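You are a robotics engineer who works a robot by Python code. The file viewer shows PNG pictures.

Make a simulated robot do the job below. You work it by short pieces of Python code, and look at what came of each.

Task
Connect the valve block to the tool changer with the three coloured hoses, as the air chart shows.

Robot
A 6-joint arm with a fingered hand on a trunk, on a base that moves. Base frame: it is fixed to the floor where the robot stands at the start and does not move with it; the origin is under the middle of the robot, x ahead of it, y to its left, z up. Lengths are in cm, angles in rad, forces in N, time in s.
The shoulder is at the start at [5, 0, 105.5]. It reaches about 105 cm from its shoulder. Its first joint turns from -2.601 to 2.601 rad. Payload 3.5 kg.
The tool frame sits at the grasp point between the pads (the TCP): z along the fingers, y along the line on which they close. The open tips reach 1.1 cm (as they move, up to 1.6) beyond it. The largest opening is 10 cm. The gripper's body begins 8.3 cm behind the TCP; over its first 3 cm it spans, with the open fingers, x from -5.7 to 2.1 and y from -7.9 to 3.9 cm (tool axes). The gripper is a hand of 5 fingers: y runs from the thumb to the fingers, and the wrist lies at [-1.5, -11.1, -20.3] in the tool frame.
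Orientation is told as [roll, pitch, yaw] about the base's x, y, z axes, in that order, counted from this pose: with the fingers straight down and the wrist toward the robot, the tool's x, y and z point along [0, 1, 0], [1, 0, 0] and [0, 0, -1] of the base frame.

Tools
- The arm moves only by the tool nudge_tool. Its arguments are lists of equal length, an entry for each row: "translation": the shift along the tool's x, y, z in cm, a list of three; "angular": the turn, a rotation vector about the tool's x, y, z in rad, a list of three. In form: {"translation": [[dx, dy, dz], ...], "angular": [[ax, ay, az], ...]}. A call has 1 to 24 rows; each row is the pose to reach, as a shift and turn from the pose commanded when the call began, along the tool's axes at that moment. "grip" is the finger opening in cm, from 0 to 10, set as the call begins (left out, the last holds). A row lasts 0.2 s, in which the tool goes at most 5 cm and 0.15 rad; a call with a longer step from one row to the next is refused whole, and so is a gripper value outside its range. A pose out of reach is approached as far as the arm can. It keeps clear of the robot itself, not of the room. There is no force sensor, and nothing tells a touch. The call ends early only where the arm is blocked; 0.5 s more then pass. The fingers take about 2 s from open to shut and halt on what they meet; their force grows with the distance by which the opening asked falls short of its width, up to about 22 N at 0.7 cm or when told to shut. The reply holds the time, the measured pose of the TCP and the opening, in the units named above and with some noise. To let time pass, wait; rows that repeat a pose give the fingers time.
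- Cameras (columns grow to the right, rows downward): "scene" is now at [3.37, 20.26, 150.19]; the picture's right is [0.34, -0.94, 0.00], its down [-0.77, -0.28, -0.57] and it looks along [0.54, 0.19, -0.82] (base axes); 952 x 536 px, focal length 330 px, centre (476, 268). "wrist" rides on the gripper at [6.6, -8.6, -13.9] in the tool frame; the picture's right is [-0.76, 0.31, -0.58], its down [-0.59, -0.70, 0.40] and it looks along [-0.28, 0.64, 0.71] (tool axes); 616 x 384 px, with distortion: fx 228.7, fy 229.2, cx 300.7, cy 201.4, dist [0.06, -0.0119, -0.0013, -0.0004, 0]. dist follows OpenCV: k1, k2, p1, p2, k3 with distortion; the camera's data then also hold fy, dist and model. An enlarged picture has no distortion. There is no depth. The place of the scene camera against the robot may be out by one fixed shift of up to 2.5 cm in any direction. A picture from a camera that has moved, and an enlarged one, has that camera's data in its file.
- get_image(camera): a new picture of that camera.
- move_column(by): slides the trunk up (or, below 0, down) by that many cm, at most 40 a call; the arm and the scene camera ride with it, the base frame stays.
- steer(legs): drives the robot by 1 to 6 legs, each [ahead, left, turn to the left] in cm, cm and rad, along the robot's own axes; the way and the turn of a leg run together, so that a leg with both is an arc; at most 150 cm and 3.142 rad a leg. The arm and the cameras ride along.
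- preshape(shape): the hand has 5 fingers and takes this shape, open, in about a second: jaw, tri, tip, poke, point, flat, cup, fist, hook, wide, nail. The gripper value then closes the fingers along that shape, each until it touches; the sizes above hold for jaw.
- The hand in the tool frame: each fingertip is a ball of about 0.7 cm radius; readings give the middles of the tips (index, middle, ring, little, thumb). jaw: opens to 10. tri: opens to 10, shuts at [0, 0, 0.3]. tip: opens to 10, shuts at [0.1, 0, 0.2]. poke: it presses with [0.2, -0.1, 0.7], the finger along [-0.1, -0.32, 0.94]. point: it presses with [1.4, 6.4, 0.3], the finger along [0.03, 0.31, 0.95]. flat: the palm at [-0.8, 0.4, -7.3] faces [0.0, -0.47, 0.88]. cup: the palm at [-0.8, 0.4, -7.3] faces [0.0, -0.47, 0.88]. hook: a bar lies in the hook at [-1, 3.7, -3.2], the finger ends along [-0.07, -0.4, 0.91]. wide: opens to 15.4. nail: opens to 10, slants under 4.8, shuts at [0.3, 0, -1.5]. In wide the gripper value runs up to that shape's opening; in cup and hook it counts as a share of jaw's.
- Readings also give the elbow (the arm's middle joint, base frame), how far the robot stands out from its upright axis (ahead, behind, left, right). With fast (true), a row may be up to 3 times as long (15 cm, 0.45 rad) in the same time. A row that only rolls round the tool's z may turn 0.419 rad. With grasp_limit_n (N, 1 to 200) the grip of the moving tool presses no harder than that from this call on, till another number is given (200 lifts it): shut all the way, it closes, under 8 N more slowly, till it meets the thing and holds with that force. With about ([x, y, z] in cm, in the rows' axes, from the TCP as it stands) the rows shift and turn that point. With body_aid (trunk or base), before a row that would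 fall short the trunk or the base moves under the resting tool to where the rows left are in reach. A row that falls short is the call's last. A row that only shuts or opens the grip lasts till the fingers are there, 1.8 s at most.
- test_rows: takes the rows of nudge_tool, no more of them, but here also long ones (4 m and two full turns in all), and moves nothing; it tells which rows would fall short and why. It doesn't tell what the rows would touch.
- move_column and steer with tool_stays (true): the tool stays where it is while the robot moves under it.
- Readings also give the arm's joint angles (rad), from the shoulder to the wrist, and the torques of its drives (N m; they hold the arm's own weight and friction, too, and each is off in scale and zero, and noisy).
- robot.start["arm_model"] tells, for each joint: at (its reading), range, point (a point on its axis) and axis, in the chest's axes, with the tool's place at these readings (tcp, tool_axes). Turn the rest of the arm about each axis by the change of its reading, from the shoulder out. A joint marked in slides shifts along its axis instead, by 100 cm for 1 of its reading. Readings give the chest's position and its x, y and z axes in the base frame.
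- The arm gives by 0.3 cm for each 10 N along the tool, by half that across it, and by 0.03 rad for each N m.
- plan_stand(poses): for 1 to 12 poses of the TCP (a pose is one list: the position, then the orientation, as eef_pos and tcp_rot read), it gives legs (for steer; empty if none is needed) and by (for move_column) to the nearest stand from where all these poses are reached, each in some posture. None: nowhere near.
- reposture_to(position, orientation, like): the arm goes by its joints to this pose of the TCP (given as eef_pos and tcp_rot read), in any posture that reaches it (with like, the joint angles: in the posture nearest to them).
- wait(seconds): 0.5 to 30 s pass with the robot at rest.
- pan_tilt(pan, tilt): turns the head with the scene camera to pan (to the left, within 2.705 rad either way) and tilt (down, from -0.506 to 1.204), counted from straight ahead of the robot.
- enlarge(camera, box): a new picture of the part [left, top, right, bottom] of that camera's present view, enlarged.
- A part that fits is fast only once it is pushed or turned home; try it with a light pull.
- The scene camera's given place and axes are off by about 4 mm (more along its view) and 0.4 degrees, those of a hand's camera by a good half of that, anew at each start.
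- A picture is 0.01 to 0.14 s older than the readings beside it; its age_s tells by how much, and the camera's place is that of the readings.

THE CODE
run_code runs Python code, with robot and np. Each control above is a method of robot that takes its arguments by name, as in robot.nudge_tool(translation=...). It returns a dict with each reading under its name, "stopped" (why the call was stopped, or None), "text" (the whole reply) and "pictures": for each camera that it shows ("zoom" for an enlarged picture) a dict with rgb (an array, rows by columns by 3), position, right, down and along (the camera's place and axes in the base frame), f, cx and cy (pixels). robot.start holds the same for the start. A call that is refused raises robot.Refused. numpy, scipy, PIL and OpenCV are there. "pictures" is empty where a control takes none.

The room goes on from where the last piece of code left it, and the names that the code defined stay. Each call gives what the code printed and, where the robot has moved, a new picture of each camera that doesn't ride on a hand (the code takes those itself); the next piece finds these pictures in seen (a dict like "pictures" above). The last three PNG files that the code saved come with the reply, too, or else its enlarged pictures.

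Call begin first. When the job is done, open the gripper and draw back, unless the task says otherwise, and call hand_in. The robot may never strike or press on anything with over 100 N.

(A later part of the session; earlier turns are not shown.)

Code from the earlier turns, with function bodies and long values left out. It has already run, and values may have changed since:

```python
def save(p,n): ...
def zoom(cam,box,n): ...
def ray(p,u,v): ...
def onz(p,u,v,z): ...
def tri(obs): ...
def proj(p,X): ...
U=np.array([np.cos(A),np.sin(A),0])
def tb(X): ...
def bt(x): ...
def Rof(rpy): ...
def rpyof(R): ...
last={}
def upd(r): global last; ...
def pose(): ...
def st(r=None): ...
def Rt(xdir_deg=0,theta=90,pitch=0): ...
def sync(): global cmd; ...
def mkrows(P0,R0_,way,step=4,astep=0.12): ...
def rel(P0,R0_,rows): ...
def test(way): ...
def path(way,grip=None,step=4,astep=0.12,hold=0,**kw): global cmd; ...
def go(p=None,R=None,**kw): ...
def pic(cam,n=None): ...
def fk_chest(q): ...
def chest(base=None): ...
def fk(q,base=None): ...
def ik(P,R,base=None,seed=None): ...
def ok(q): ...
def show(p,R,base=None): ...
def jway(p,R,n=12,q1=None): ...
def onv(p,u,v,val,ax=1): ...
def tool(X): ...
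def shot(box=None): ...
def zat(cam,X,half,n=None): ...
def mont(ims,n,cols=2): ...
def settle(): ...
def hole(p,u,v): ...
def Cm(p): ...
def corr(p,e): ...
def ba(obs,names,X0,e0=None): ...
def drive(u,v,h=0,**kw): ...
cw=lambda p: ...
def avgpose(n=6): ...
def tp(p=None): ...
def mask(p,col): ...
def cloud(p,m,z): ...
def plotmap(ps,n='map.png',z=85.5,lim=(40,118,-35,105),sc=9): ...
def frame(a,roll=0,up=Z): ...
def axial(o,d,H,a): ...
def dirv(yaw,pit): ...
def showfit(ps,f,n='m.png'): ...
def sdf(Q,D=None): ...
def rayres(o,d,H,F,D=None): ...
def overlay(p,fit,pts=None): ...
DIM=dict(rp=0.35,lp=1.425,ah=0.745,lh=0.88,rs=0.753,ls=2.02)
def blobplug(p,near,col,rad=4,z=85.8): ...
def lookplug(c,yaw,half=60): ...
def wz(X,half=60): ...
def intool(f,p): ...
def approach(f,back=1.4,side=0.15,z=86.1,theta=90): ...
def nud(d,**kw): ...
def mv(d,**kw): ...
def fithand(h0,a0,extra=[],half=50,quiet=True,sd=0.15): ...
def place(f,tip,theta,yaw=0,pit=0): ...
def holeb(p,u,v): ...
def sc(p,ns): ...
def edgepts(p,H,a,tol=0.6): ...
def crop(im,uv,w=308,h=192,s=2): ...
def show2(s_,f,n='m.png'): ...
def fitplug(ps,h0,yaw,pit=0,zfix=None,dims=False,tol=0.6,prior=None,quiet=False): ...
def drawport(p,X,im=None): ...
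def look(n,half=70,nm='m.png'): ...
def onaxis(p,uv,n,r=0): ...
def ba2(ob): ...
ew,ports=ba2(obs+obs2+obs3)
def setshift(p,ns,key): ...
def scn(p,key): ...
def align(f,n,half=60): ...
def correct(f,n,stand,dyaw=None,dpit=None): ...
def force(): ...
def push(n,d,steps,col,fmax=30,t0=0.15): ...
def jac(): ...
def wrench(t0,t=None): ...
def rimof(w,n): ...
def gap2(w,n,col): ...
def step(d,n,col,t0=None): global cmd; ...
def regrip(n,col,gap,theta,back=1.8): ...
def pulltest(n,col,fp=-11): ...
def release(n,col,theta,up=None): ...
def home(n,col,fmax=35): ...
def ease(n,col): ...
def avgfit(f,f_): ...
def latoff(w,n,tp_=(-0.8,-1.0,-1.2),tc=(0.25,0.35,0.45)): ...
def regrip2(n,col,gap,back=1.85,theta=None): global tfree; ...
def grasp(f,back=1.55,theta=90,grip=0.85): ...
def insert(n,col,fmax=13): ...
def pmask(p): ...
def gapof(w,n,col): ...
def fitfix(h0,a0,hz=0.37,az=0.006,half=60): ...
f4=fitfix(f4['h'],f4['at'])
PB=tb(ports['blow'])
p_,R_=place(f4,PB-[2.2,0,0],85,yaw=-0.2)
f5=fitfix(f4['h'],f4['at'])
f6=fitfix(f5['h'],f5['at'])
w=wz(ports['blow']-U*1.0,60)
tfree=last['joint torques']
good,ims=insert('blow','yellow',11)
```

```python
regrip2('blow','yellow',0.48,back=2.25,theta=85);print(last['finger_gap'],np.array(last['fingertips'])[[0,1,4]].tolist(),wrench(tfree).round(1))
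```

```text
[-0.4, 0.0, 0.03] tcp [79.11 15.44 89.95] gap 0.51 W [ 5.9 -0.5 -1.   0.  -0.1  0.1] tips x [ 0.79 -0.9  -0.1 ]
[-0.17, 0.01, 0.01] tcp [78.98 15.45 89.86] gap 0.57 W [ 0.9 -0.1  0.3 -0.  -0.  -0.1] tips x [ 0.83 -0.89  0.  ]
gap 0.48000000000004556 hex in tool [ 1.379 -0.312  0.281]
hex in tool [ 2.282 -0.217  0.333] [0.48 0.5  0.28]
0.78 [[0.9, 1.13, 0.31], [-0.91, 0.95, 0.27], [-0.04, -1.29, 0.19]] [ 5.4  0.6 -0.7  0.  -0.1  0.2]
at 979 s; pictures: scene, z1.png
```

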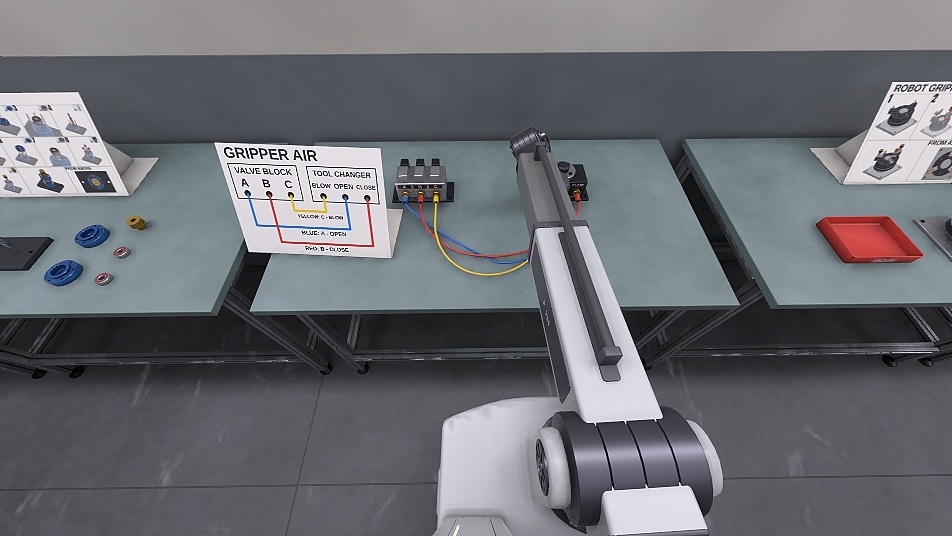

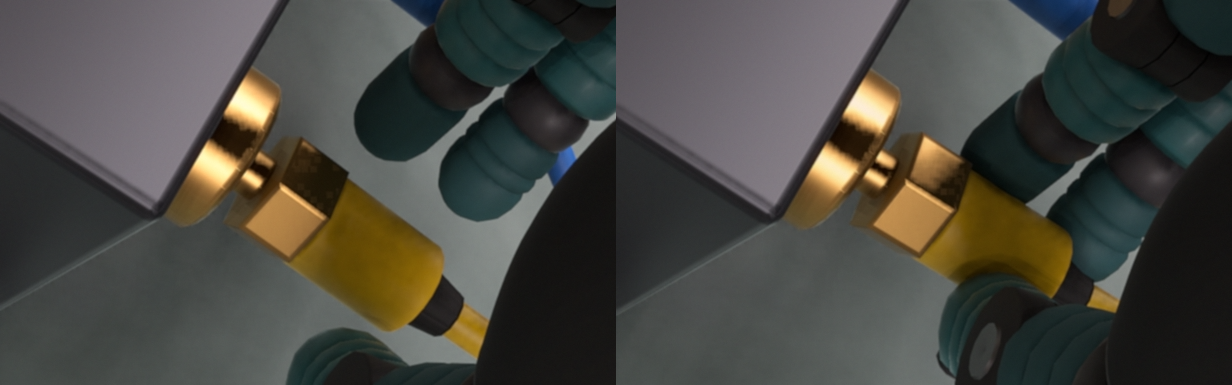

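```python
ims=[];F=wrench(tfree)
for i in range(12):
    ims.append(step([0.2 if F[0]<14 else 0.15,round(float(np.clip(-F[1]*0.012,-.05,.05)),2),round(float(np.clip(-F[2]*0.012,-.05,.05)),2)],'blow','yellow'));F=ims[-1]['W']
    if F[0]>27: break
mont(ims[-4:],'m.png')
```

```text
[0.2, -0.01, 0.01] tcp [78.28 15.64 89.88] gap 0.58 W [ 7.3  1.1 -1.2  0.  -0.   0.2] tips x [ 0.9  -1.   -0.09]
[0.2, -0.01, 0.01] tcp [78.35 15.42 89.89] gap 0.52 W [13.2  0.8 -1.8  0.  -0.2  0.4] tips x [ 0.9  -1.   -0.09]
[0.2, -0.01, 0.02] tcp [78.45 15.44 90.07] gap 0.53 W [19.5  0.1 -2.8  0.  -0.3  0.5] tips x [ 0.82 -1.   -0.19]
[0.15, -0.0, 0.03] tcp [78.57 15.46 90.08] gap 0.44 W [22.6  0.3 -2.9  0.  -0.3  0.6] tips x [ 0.82 -1.   -0.19]
[0.15, -0.0, 0.03] tcp [78.48 15.32 89.97] gap 0.52 W [26.4 -0.5 -4.3  0.  -0.4  0.7] tips x [ 0.82 -1.1  -0.19]
[0.15, 0.01, 0.05] tcp [78.76 15.45 89.99] gap 0.21 W [20.2 -0.4 -1.   0.  -0.3  0.5] tips x [ 0.82 -1.1  -0.19]
[0.15, 0.0, 0.01] tcp [78.78 15.45 89.96] gap 0.20 W [24.6 -0.5 -3.1  0.  -0.3  0.6] tips x [ 0.82 -1.1  -0.19]
[0.15, 0.01, 0.04] tcp [78.93 15.44 89.95] gap 0.05 W [29.2 -0.4 -1.7  0.  -0.4  0.8] tips x [ 0.82 -1.1  -0.19]
at 986 s; pictures: scene, m.png
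```

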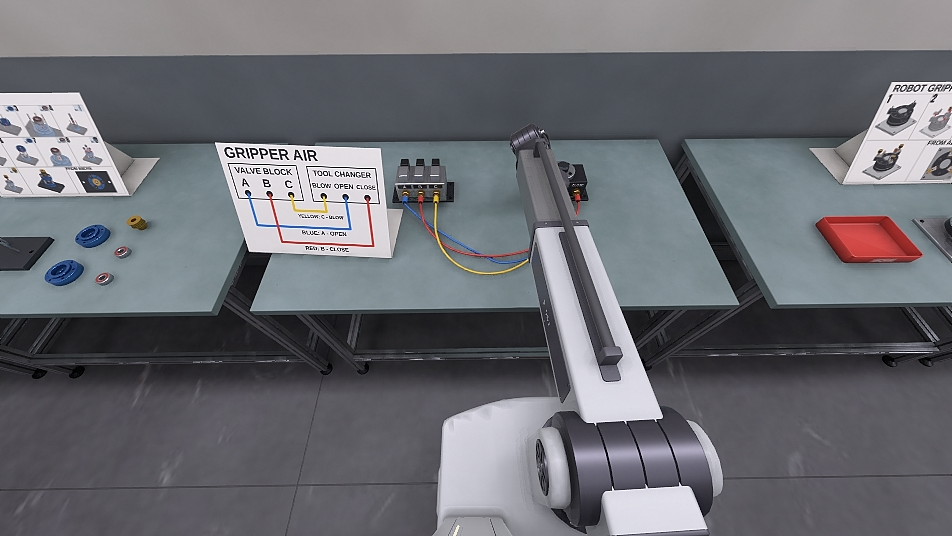

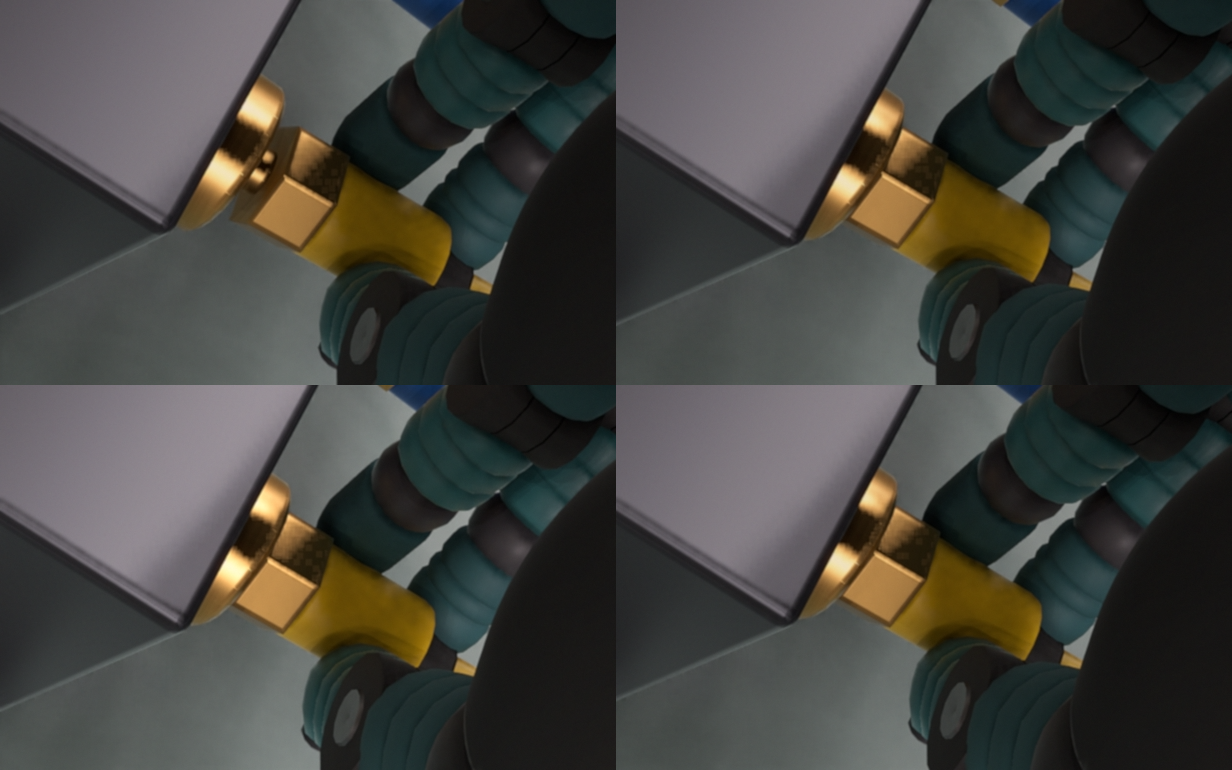

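```python
good,ims=pulltest('blow','yellow',-10);print(good)
im2=home('blow','yellow',34) if good else []
ease('blow','yellow')
mont([ims[-1],im2[-1],wz(ports['blow']-U*1.0,60)],'m.png')
```

```text
[-0.3, 0, 0] tcp [78.91 15.41 90.05] gap 0.09 W [22.2  0.  -0.7  0.  -0.3  0.6] tips x [ 0.82 -1.1  -0.19]
[-0.3, 0, 0] tcp [78.85 15.46 90.04] gap 0.07 W [10.8  0.7  1.2  0.  -0.1  0.3] tips x [ 0.82 -0.94 -0.05]
[-0.3, 0, 0] tcp [78.69 15.46 90.04] gap 0.17 W [1.5 1.7 2.3 0.  0.  0.2] tips x [ 0.82 -0.94 -0.05]
[-0.15, 0, 0] tcp [78.73 15.48 89.97] gap 0.08 W [-2.2  1.6  2.3  0.   0.   0. ] tips x [ 0.82 -0.94  0.  ]
[-0.15, 0, 0] tcp [78.71 15.59 89.98] gap 0.12 W [-5.7  1.6  2.2  0.   0.1 -0. ] tips x [ 0.82 -0.94  0.  ]
[-0.15, 0, 0] tcp [78.67 15.57 89.98] gap 0.13 W [-9.5  0.8  3.4 -0.   0.1 -0.1] tips x [ 0.82 -0.94  0.  ]
[-0.15, 0, 0] tcp [78.63 15.57 89.96] gap 0.14 W [-14.    1.2   4.3  -0.    0.2  -0.3] tips x [ 0.82 -0.97 -0.02]
[np.float64(0.42), 0, 0] tcp [78.75 15.45 90.04] gap 0.01 W [-4.1  0.   2.7  0.   0.1  0. ] tips x [ 0.82 -0.97  0.01]
True
[0.3, -0.0, -0.03] tcp [78.72 15.6  90.15] gap 0.18 W [ 3.6 -0.5  2.   0.  -0.   0.1] tips x [ 0.82 -0.97  0.01]
[0.3, 0.01, -0.02] tcp [78.74 15.48 90.12] gap 0.15 W [12.5  0.4 -0.9  0.  -0.2  0.4] tips x [ 0.82 -1.   -0.08]
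[0.3, -0.01, 0.01] tcp [78.83 15.5  90.01] gap 0.11 W [20.7 -1.3 -2.5  0.  -0.3  0.6] tips x [ 0.82 -1.   -0.08]
[0.17, 0.02, 0.03] tcp [78.96 15.51 90.02] gap 0.03 W [28.1 -0.7 -1.4  0.  -0.4  0.7] tips x [ 0.82 -1.13 -0.18]
[0.17, 0.01, 0.02] tcp [78.87 15.42 90.13] gap 0.17 W [32.3 -0.8 -2.1  0.  -0.4  0.8] tips x [ 0.82 -1.13 -0.18]
[0.17, 0.01, 0.02] tcp [78.92 15.5  89.93] gap 0.09 W [36.5 -1.5 -3.7  0.1 -0.5  0.9] tips x [ 0.82 -1.13 -0.18]
[0, 0.08, 0] tcp [78.93 15.52 89.93] gap 0.10 W [37.8 -0.7 -4.1  0.1 -0.5  0.9] tips x [ 0.82 -1.13 -0.18]
[0, 0, 0.1] tcp [79.01 15.51 90.12] gap 0.09 W [41.3 -0.3 -3.3  0.  -0.5  1.1] tips x [ 0.75 -1.13 -0.25]
[0, -0.16, 0] tcp [79.01 15.48 90.13] gap 0.08 W [38.5 -2.7 -2.   0.  -0.5  1. ] tips x [ 0.75 -1.13 -0.25]
[0, 0, -0.2] tcp [79.   15.46 89.95] gap 0.05 W [38.1 -1.8 -4.7  0.1 -0.5  1. ] tips x [ 0.75 -1.13 -0.25]
[0, 0.08, 0.1] tcp [79.   15.46 89.95] gap 0.05 W [38.3 -1.4 -3.6  0.1 -0.5  1. ] tips x [ 0.75 -1.13 -0.25]
[-0.4, 0.02, 0.04] tcp [78.89 15.35 90.11] gap 0.13 W [22.5  0.9  0.4  0.  -0.3  0.6] tips x [ 0.8  -1.13 -0.16]
[-0.4, -0.01, -0.01] tcp [78.88 15.53 90.07] gap 0.09 W [12.2  0.7  1.4  0.  -0.2  0.4] tips x [ 0.8  -1.12 -0.16]
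[-0.35, -0.01, -0.02] tcp [78.83 15.48 90.02] gap 0.05 W [ 2.3  1.4  2.3  0.  -0.   0.1] tips x [ 0.8  -1.12 -0.13]
at 1007 s; pictures: scene, m.png
```

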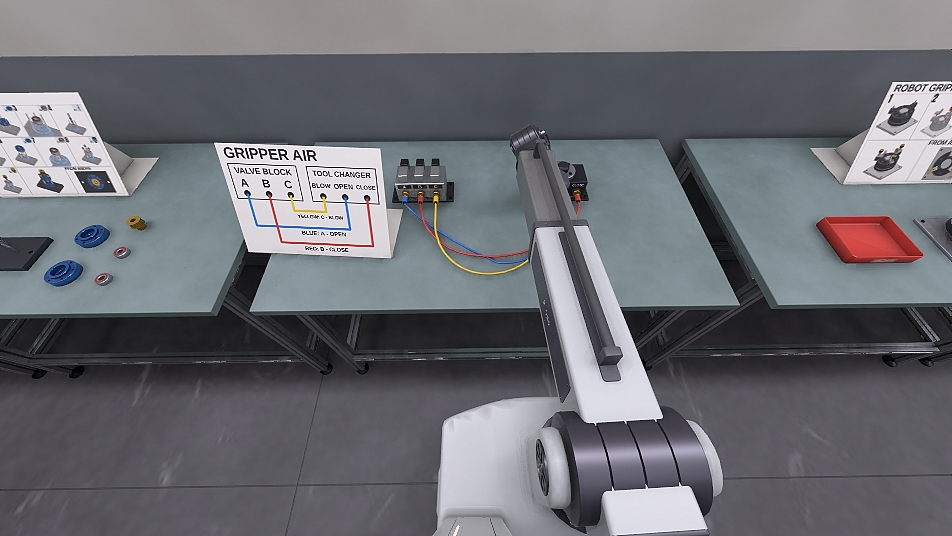

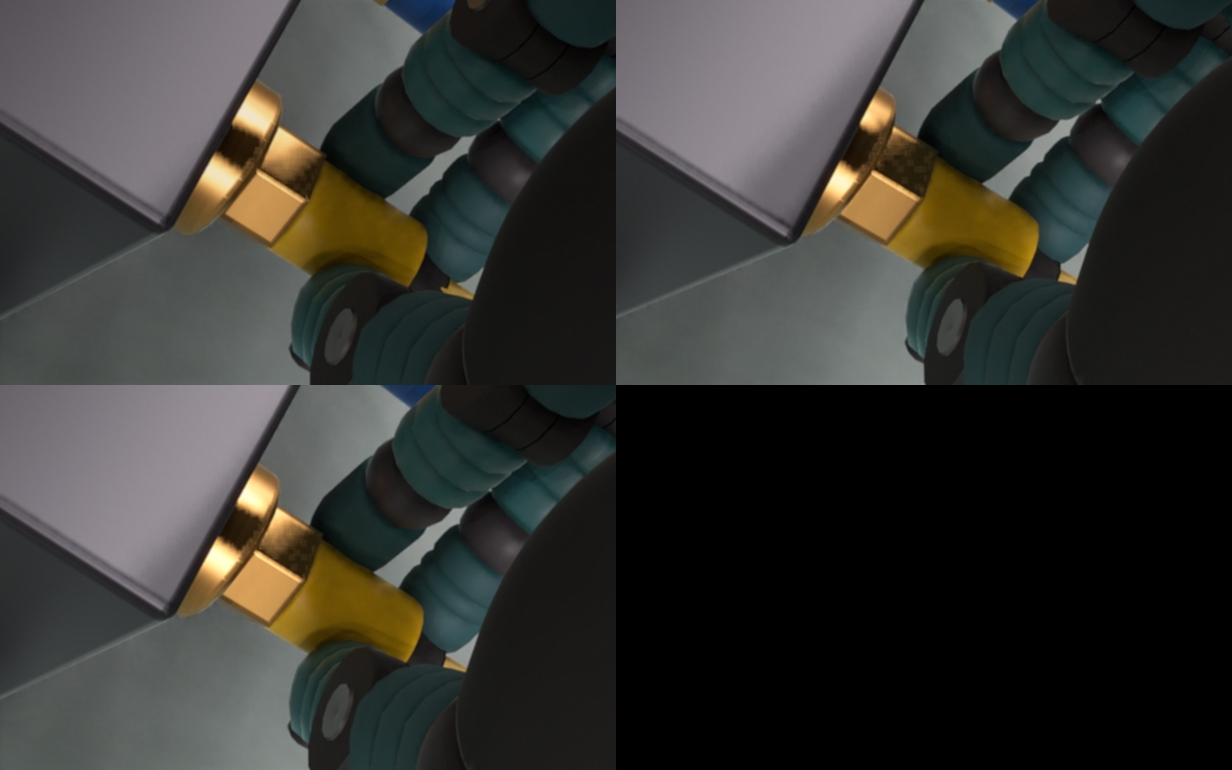

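```python
w=release('blow','yellow',85)
z=wz(ports['open']-U*1.0,90)
print([ (n,gapof(z,n,c).round(2)) for n,c in (('blow','yellow'),('open','blue'),('close','red'))])
mont([w,z],'m.png')
```

```text
[ 80.942  22.44  110.866] gap [0.17 0.16 0.15] [-0.09   nan]
[('blow', array([0.16, 0.16, 0.15])), ('open', array([0.18, 0.17, 0.17])), ('close', array([0.18, 0.19, 0.21]))]
at 1011 s; pictures: scene, m.png
```

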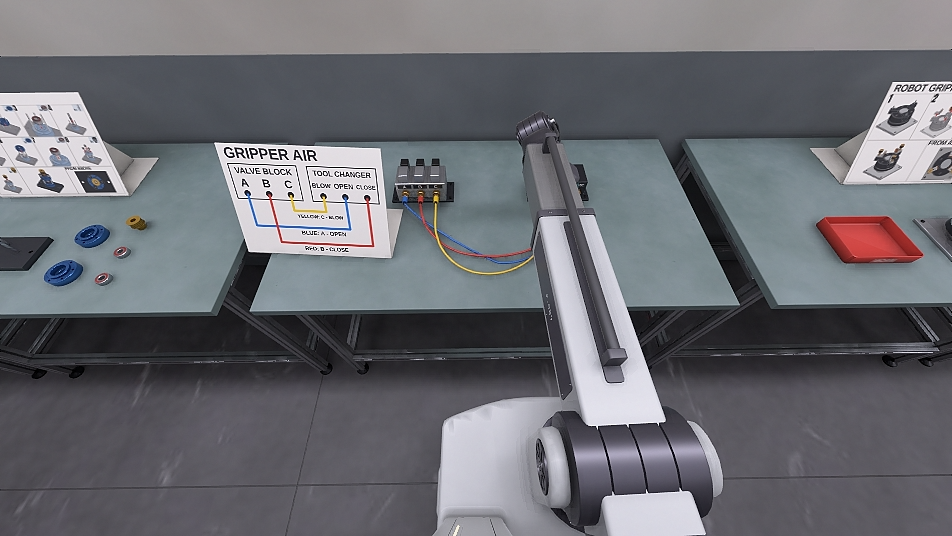

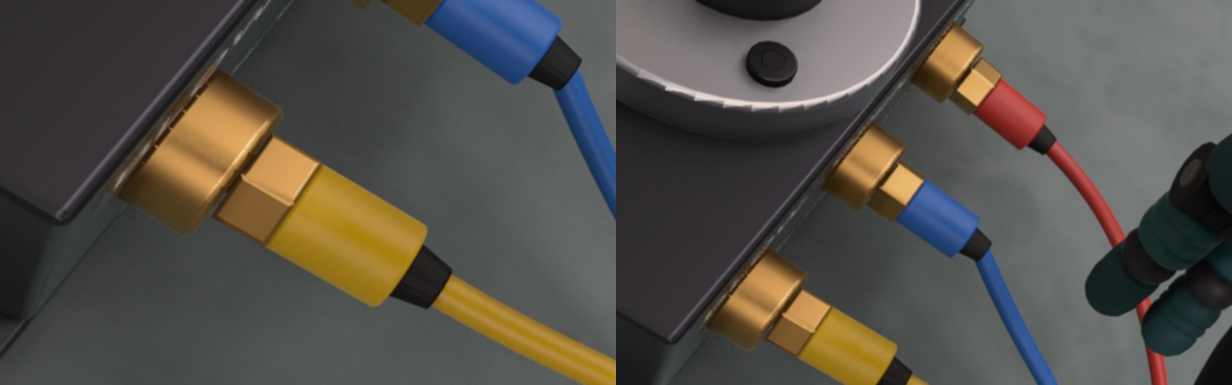

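```python
go([70,20,106],Rt(0,80));upd(robot.preshape(shape='jaw'));sync();go(grip=5,hold=3)
drive(2.9,25.4,tool_stays=True)
Rc=Rt(0,0,-60)
for p in ([69,50,102],[69,65.8,100],[69,57,100]): show(p,Rc)
s=zat('scene',bt([70,62,90]),130,'s.png');s2=zat('scene',bt([72,57,87]),60,'s2.png')
```

```text
t 1017.3 stopped None tcp(UVZ) [ 70.043  20.193 106.18 ] x [1.    0.003 0.005] z [ 0.004  0.178 -0.984] gap 4.97 
  q [-0.042, 1.7, 0.0, 0.131, -0.469, -1.695, 1.541] base [ 3.068 25.375] 0.321 chest z 120.32
   [69, 50, 102] [-0.1    1.302  0.     0.048  1.394 -0.864  0.334] True
   [69, 50, 102] [-0.1    1.302  0.     0.048 -1.748  0.864 -2.808] True
   [69, 65.8, 100] [-0.393  1.285  0.     0.089  1.445 -0.584  0.372] True
   [69, 65.8, 100] [-0.393  1.285  0.     0.089 -1.696  0.584 -2.769] True
   [69, 57, 100] [-0.235  1.272  0.     0.064  1.442 -0.732  0.319] True
   [69, 57, 100] [-0.235  1.272  0.     0.064 -1.7    0.732 -2.822] True
at 1017 s; pictures: scene, s.png, s2.png
```

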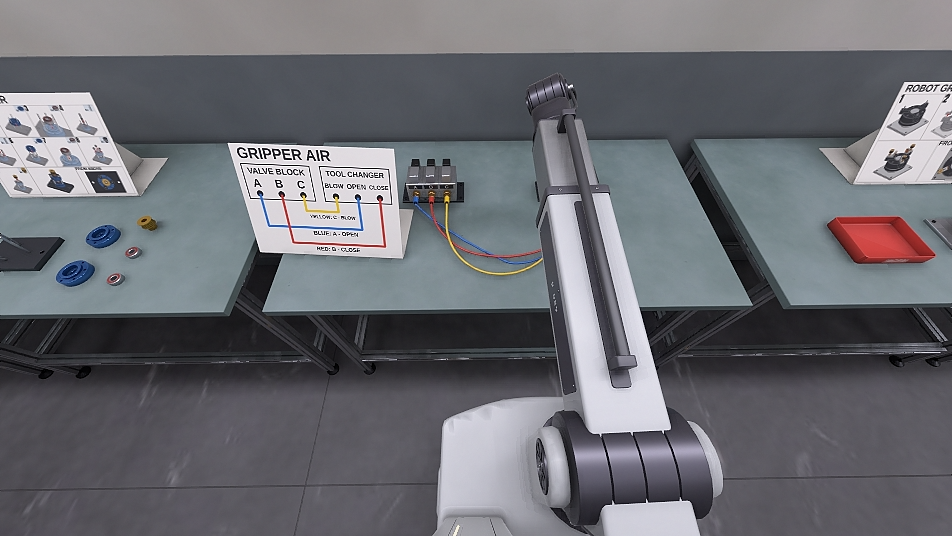

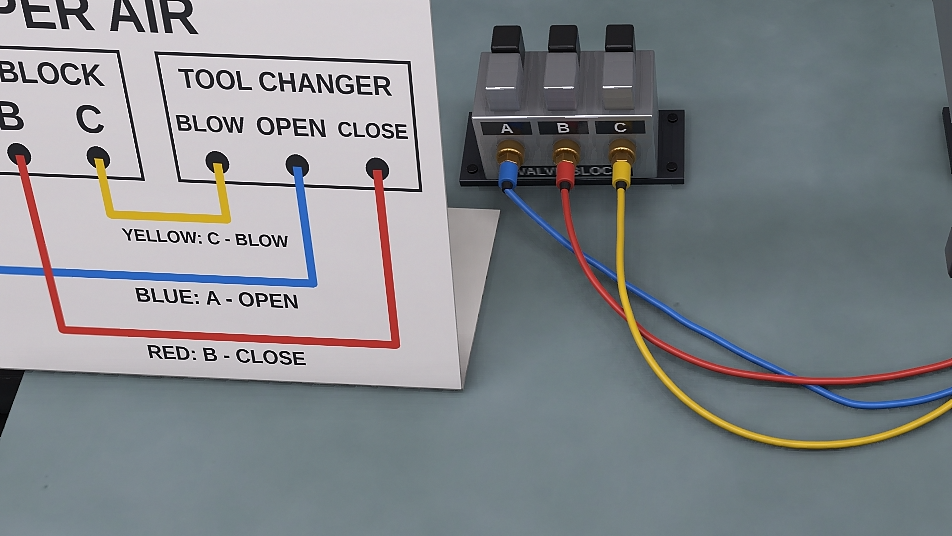

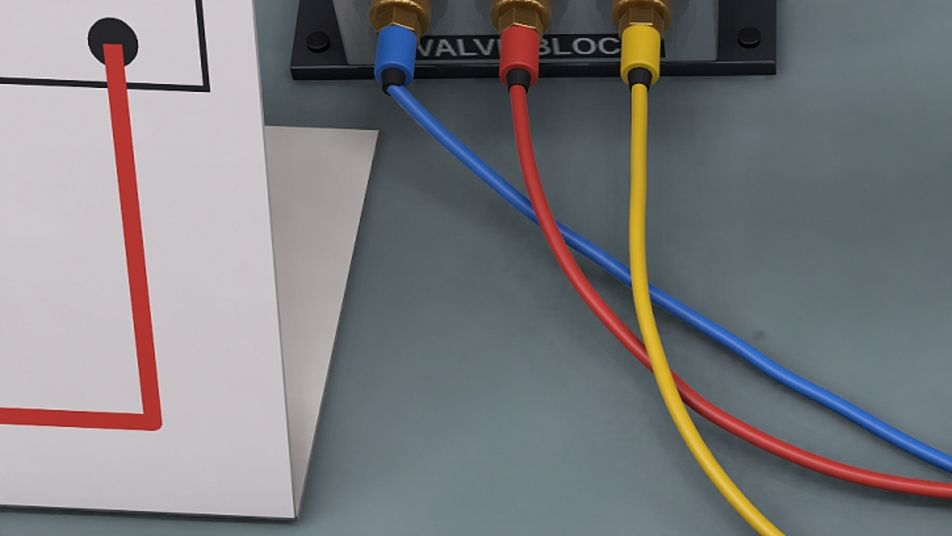

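```python
print(tb(onz(s2,296,519,85.8)),tb(onz(s2,378,130,85.9)))
go([68,40,106],Rt(0,50),step=3);go([68,46,105],Rt(0,20,-30),step=3);go([69,52,103],Rc,step=3);st()
go([69,58,100.3],Rc,step=2);settle();st()
w=pic('wrist','w.png');z=zat('scene',bt([69,60,100]),70,'s.png')
```

```text
[61.07  62.922 85.8  ] [80.142 61.641 85.9  ]
t 1022.8 stopped None tcp(UVZ) [ 68.839  51.83  103.05 ] x [ 0.496 -0.002  0.868] z [ 0.006  1.    -0.001] gap 5.02 
  q [-0.133, 1.319, 0.0, 0.045, 1.386, -0.831, 0.361] base [ 3.065 25.366] 0.321 chest z 120.32
t 1024.7 stopped None tcp(UVZ) [ 68.83   58.006 100.2  ] x [ 0.496 -0.002  0.868] z [ 0.006  1.    -0.002] gap 5.02 
  q [-0.248, 1.276, 0.0, 0.063, 1.443, -0.714, 0.326] base [ 3.065 25.366] 0.321 chest z 120.32
at 1025 s; pictures: scene, w.png, s.png
```

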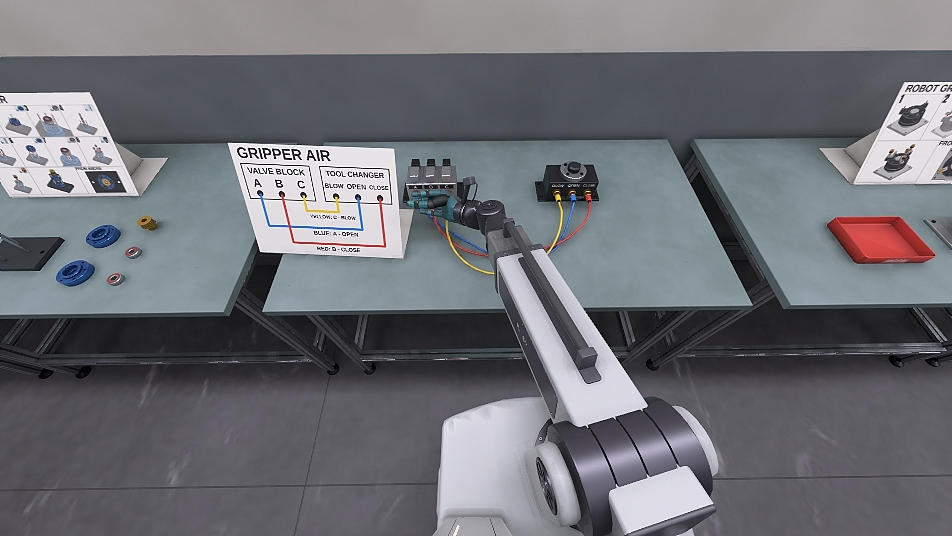

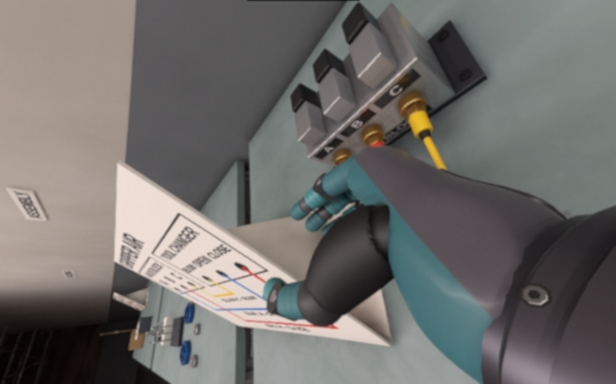

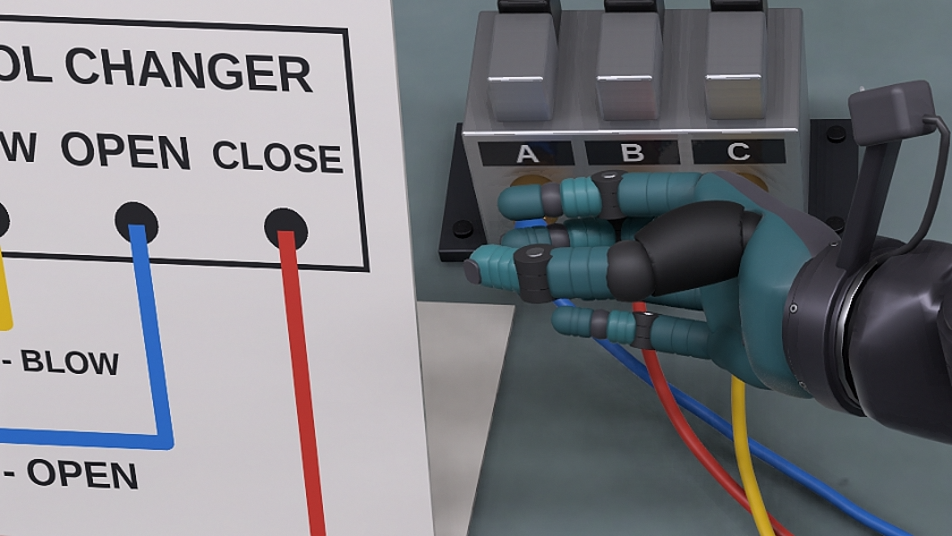

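```python
go([69.1,65.8,100.1],Rc,step=1.2);settle();tfree=last['joint torques'];w0=pic('wrist')
go(grip=0,grasp_limit_n=8,hold=5);settle();go(grip=0,grasp_limit_n=18,hold=2);settle();print(last['finger_gap'],wrench(tfree).round(1))
w1=pic('wrist')
mv([0,-4,0],step=0.5);settle();print(wrench(tfree).round(1));st()
w2=pic('wrist');z=zat('scene',bt([69,62,90]),110)
mont([w0,w1,w2,z['rgb'][60:444,168:784]],'m.png')
```

```text
0.0 [ 0.1  0.5 -0.4  0.   0.1 -0. ]
[-0.1 -0.3 -0.6  0.   0.1 -0.1]
t 1034.7 stopped None tcp(UVZ) [68.902 61.67  99.99 ] x [0.495 0.003 0.869] z [-0.002  1.    -0.002] gap 0.0 
  q [-0.316, 1.279, 0.0, 0.075, 1.445, -0.658, 0.342] base [ 3.065 25.366] 0.321 chest z 120.32
at 1035 s; pictures: scene, m.png
```

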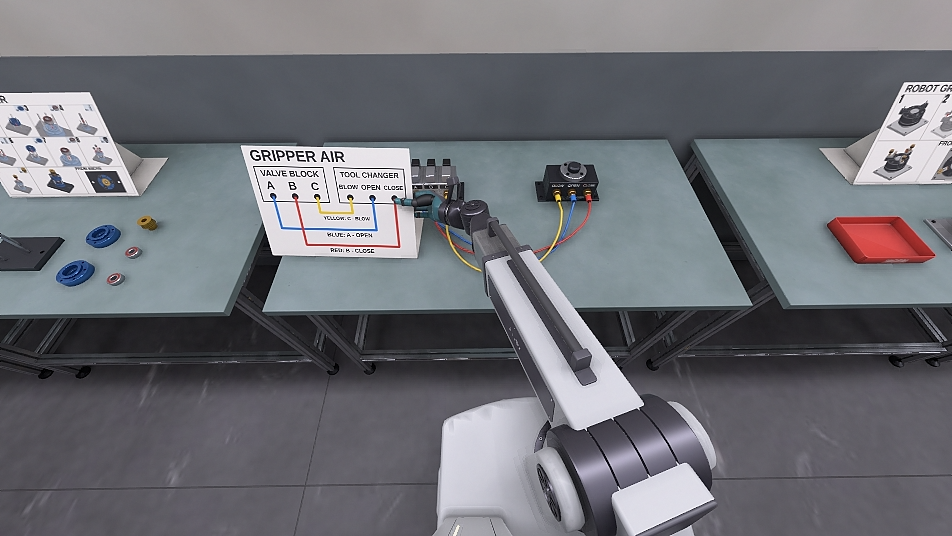

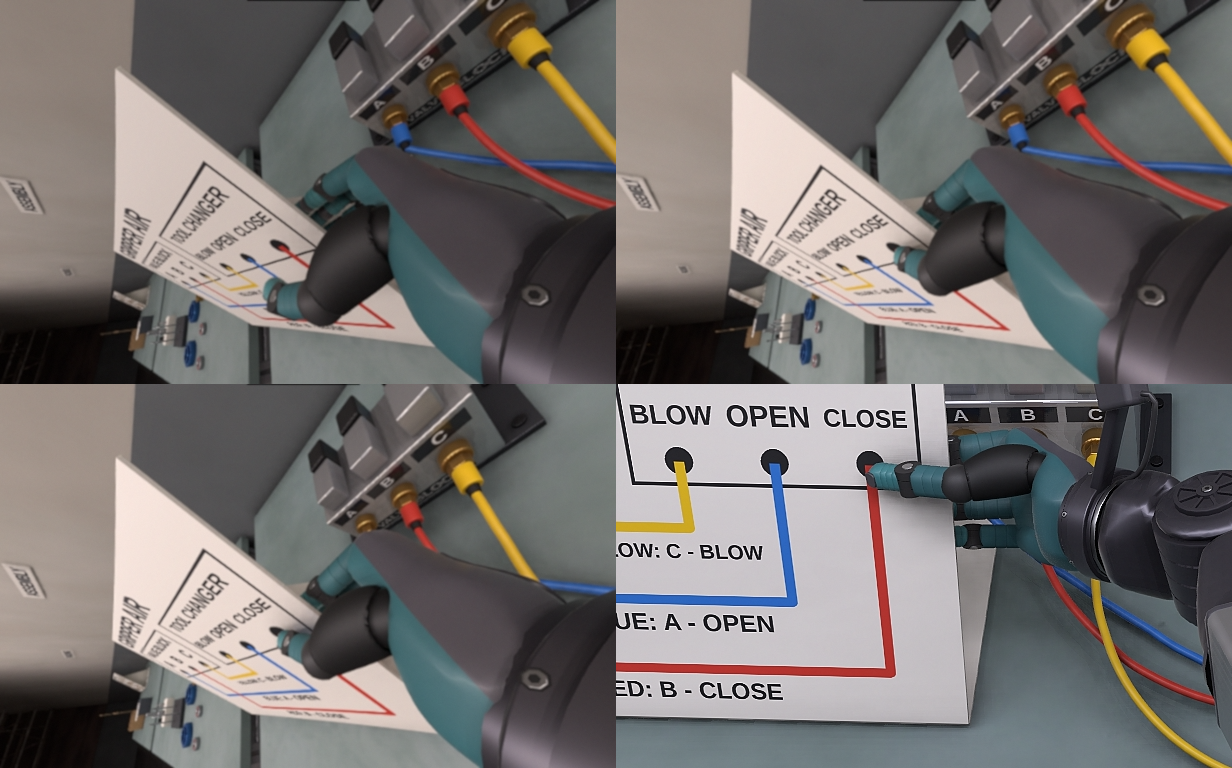

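```python
mv([0,-4.3,0],step=0.5);settle();print(wrench(tfree).round(1));st()
za=zat('scene',bt([61,54.5,86]),40);zb=zat('scene',bt([61.5,96,86]),40)
save(za,'z1.png');save(zb,'z2.png')
```

```text
[-0.6 -0.9  0.5  0.   0.1 -0.1]
t 1037.4 stopped None tcp(UVZ) [ 69.005  57.28  100.08 ] x [0.494 0.003 0.869] z [-0.002  1.    -0.002] gap 0.0 
  q [-0.236, 1.276, 0.0, 0.066, 1.442, -0.733, 0.318] base [ 3.065 25.366] 0.321 chest z 120.32
at 1037 s; pictures: scene, z1.png, z2.png
```

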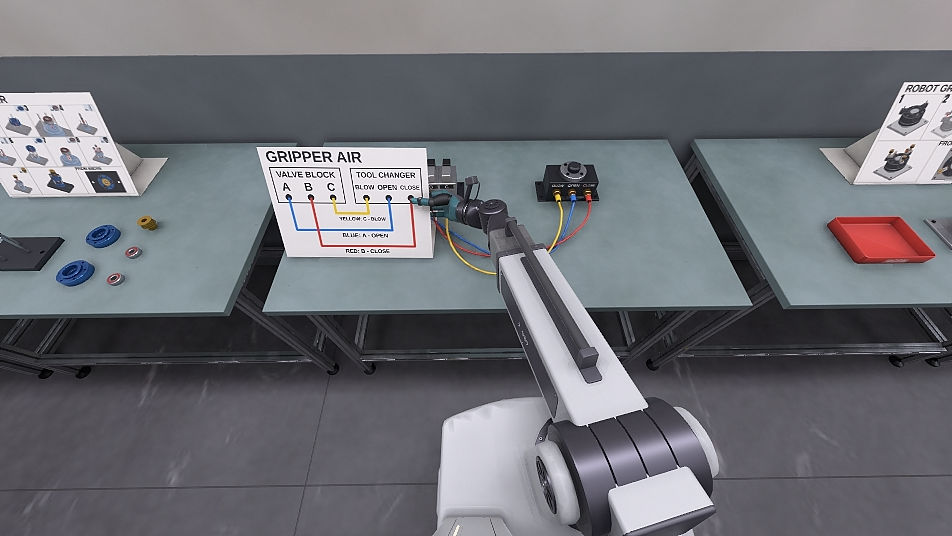

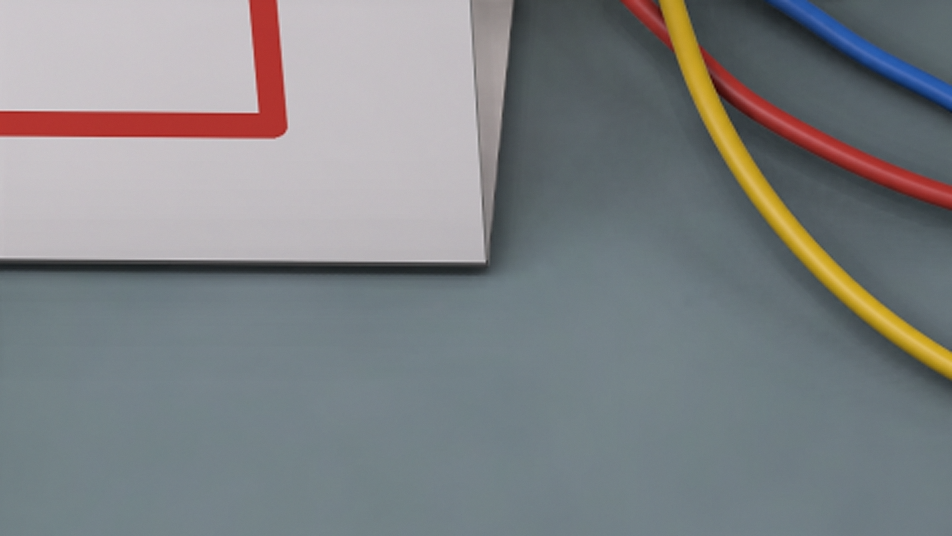

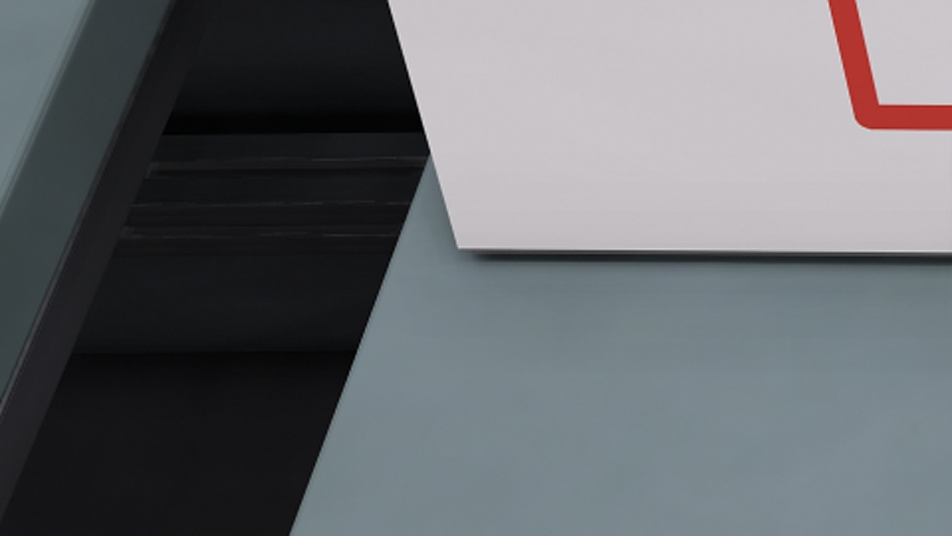

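```python
print('right',tb(onz(za,486,262,86)),'orig (61.3,50.5); left',tb(onz(zb,458,248,86)),'orig (61.1,92.7)')
go(grip=5,hold=5);settle()
go([69.0,49,100.6],Rc,step=1.2);go([69,44,104],Rc,step=2);settle();st()
go([72,42,106],Rt(0,20,-20),step=2);settle()
w=pic('wrist','w.png');z=zat('wrist',bt([78,59,88]),70,'z1.png')
```

```text
right [61.131 54.354 86.   ] orig (61.3,50.5); left [61.972 96.47  86.   ] orig (61.1,92.7)
t 1044.7 stopped None tcp(UVZ) [ 69.007  43.802 103.97 ] x [0.499 0.004 0.866] z [-0.003  1.    -0.003] gap 5.15 
  q [0.026, 1.339, 0.0, 0.042, 1.353, -0.995, 0.351] base [ 3.065 25.366] 0.321 chest z 120.32
at 1047 s; pictures: scene, w.png, z1.png
```

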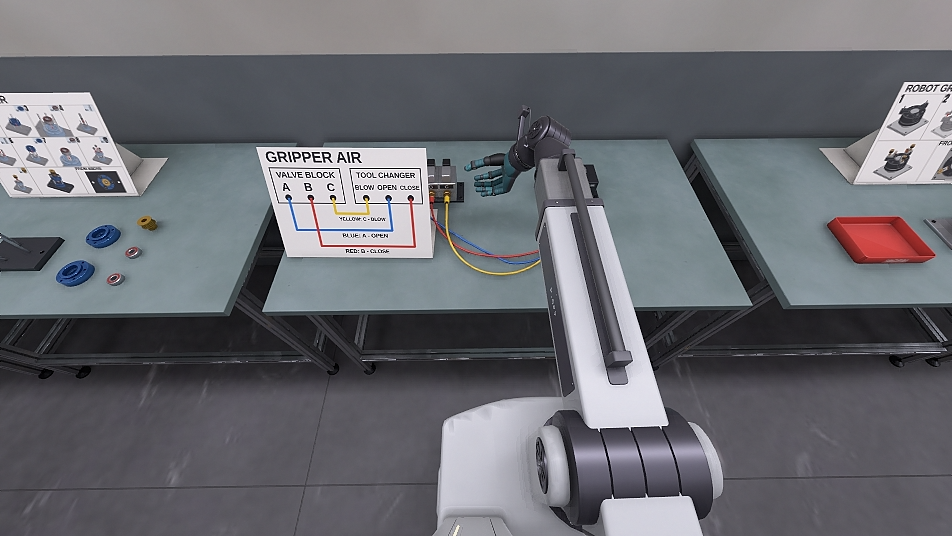

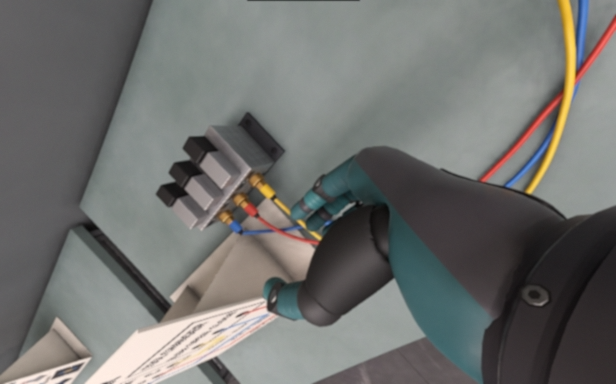

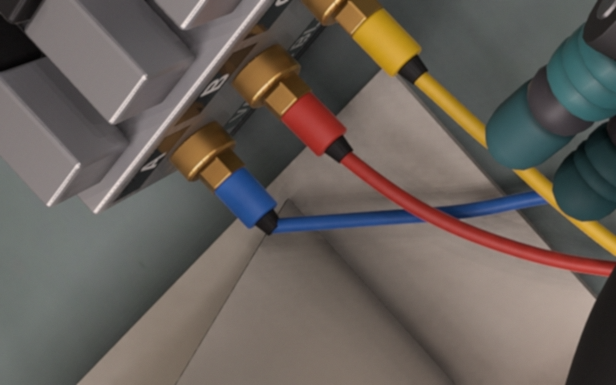

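```python
go([74.4,43,100],Rt(0,30),step=2);settle()
z=wz(ports['B']-U*1.0,60)
print(tb(z['position']),[(n,gapof(z,n,c).round(2)) for n,c in (('A','blue'),('B','red'),('C','yellow'))])
zs=[wz(ports[n]-U*1.0,50) for n in 'AC']
mont([z]+zs,'m.png')
p0=robot.start['pictures']['scene'];save(p0,'s0.png')
```

```text
[ 80.672  34.886 114.545] [('A', array([0., 0., 0.])), ('B', array([0.04, 0.04, 0.03])), ('C', array([0.02,  nan, 0.01]))]
at 1049 s; pictures: scene, m.png, s0.png
```

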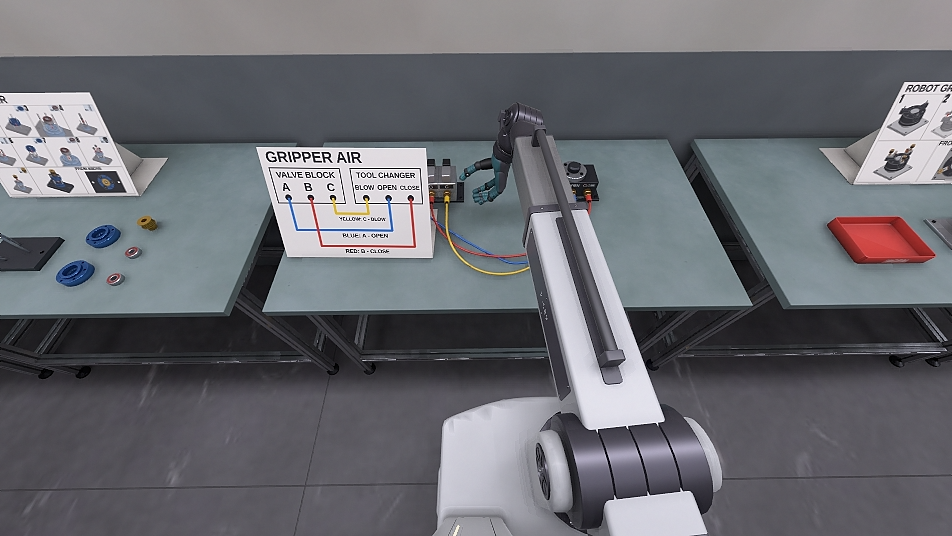

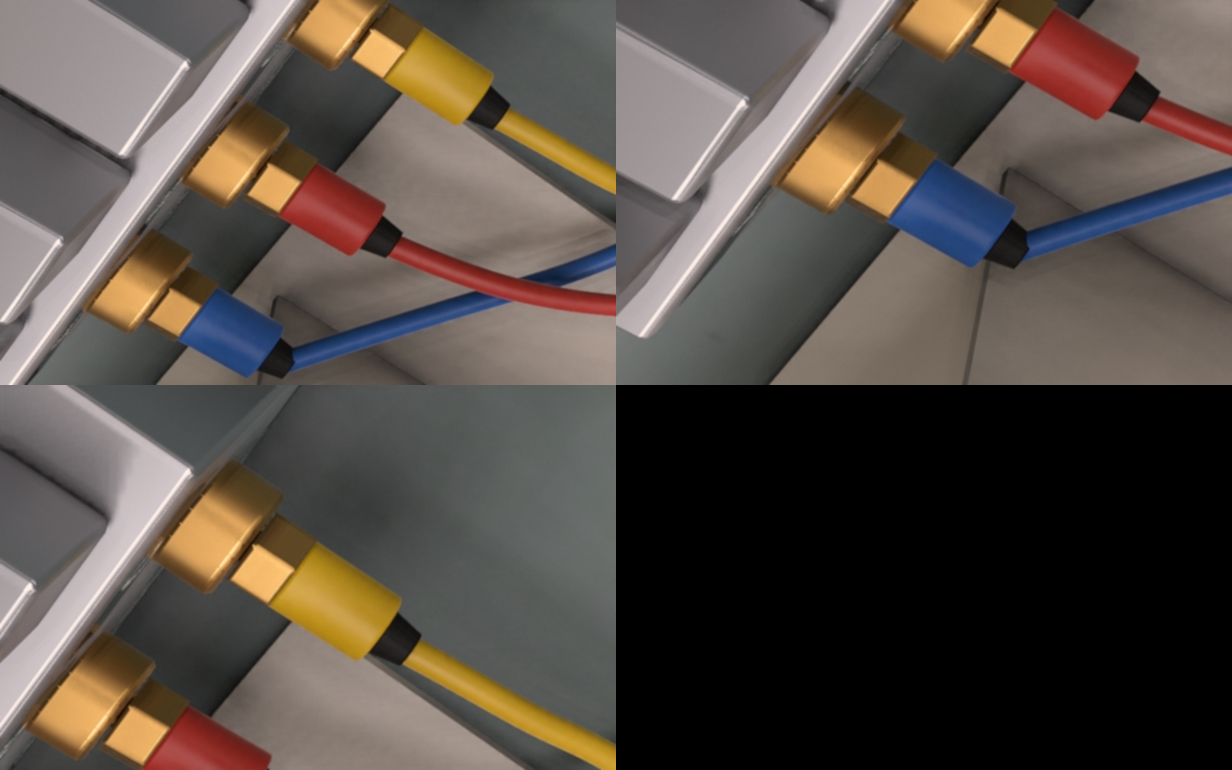

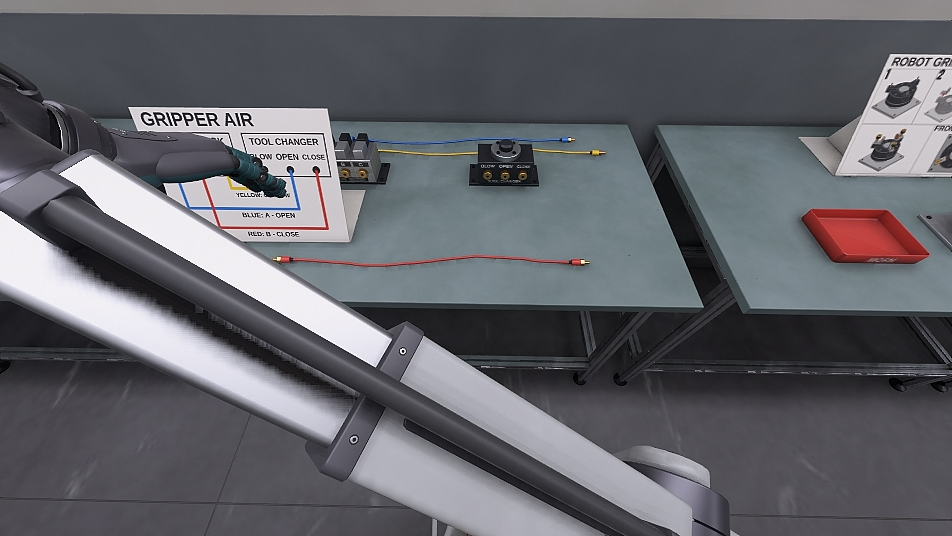

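```python
go([70,36,108],Rt(0,40),step=3);go([60,5,114],Rt(0,60),step=4,grip=10);go([58,-15,114],Rt(0,60),step=4);upd(robot.wait(seconds=3));st()
p1=pic('scene')
for nm,a,b,zz in (('top left',(129,107),(257,147),112.3),('top right',(327,108),(426,148),112.3),('bottom right',(349,242),(433,258),86)):
    A_=tb(onz(p0,*a,zz));B_=tb(onz(p1,*b,zz));print(nm,A_,B_,round(float(np.linalg.norm(A_-B_)),2))
z=zat('scene',bt([72,35,88]),135,'s.png');z2=zat('scene',bt([81,11,89.5]),45,'s2.png')
```

```text
t 1057.9 stopped None tcp(UVZ) [ 58.013 -15.019 114.03 ] x [1.    0.001 0.003] z [ 0.002  0.501 -0.865] gap 9.99 
  q [0.686, 1.829, 0.0, 0.178, -0.093, -1.749, 0.852] base [ 3.065 25.366] 0.321 chest z 120.27
top left [ 75.481  92.24  112.3  ] [ 76.819  95.754 112.3  ] 3.76
top right [ 76.15   50.658 112.3  ] [ 75.968  53.927 112.3  ] 3.27
bottom right [61.427 50.758 86.   ] [61.149 54.202 86.   ] 3.46
at 1058 s; pictures: scene, s.png, s2.png
```

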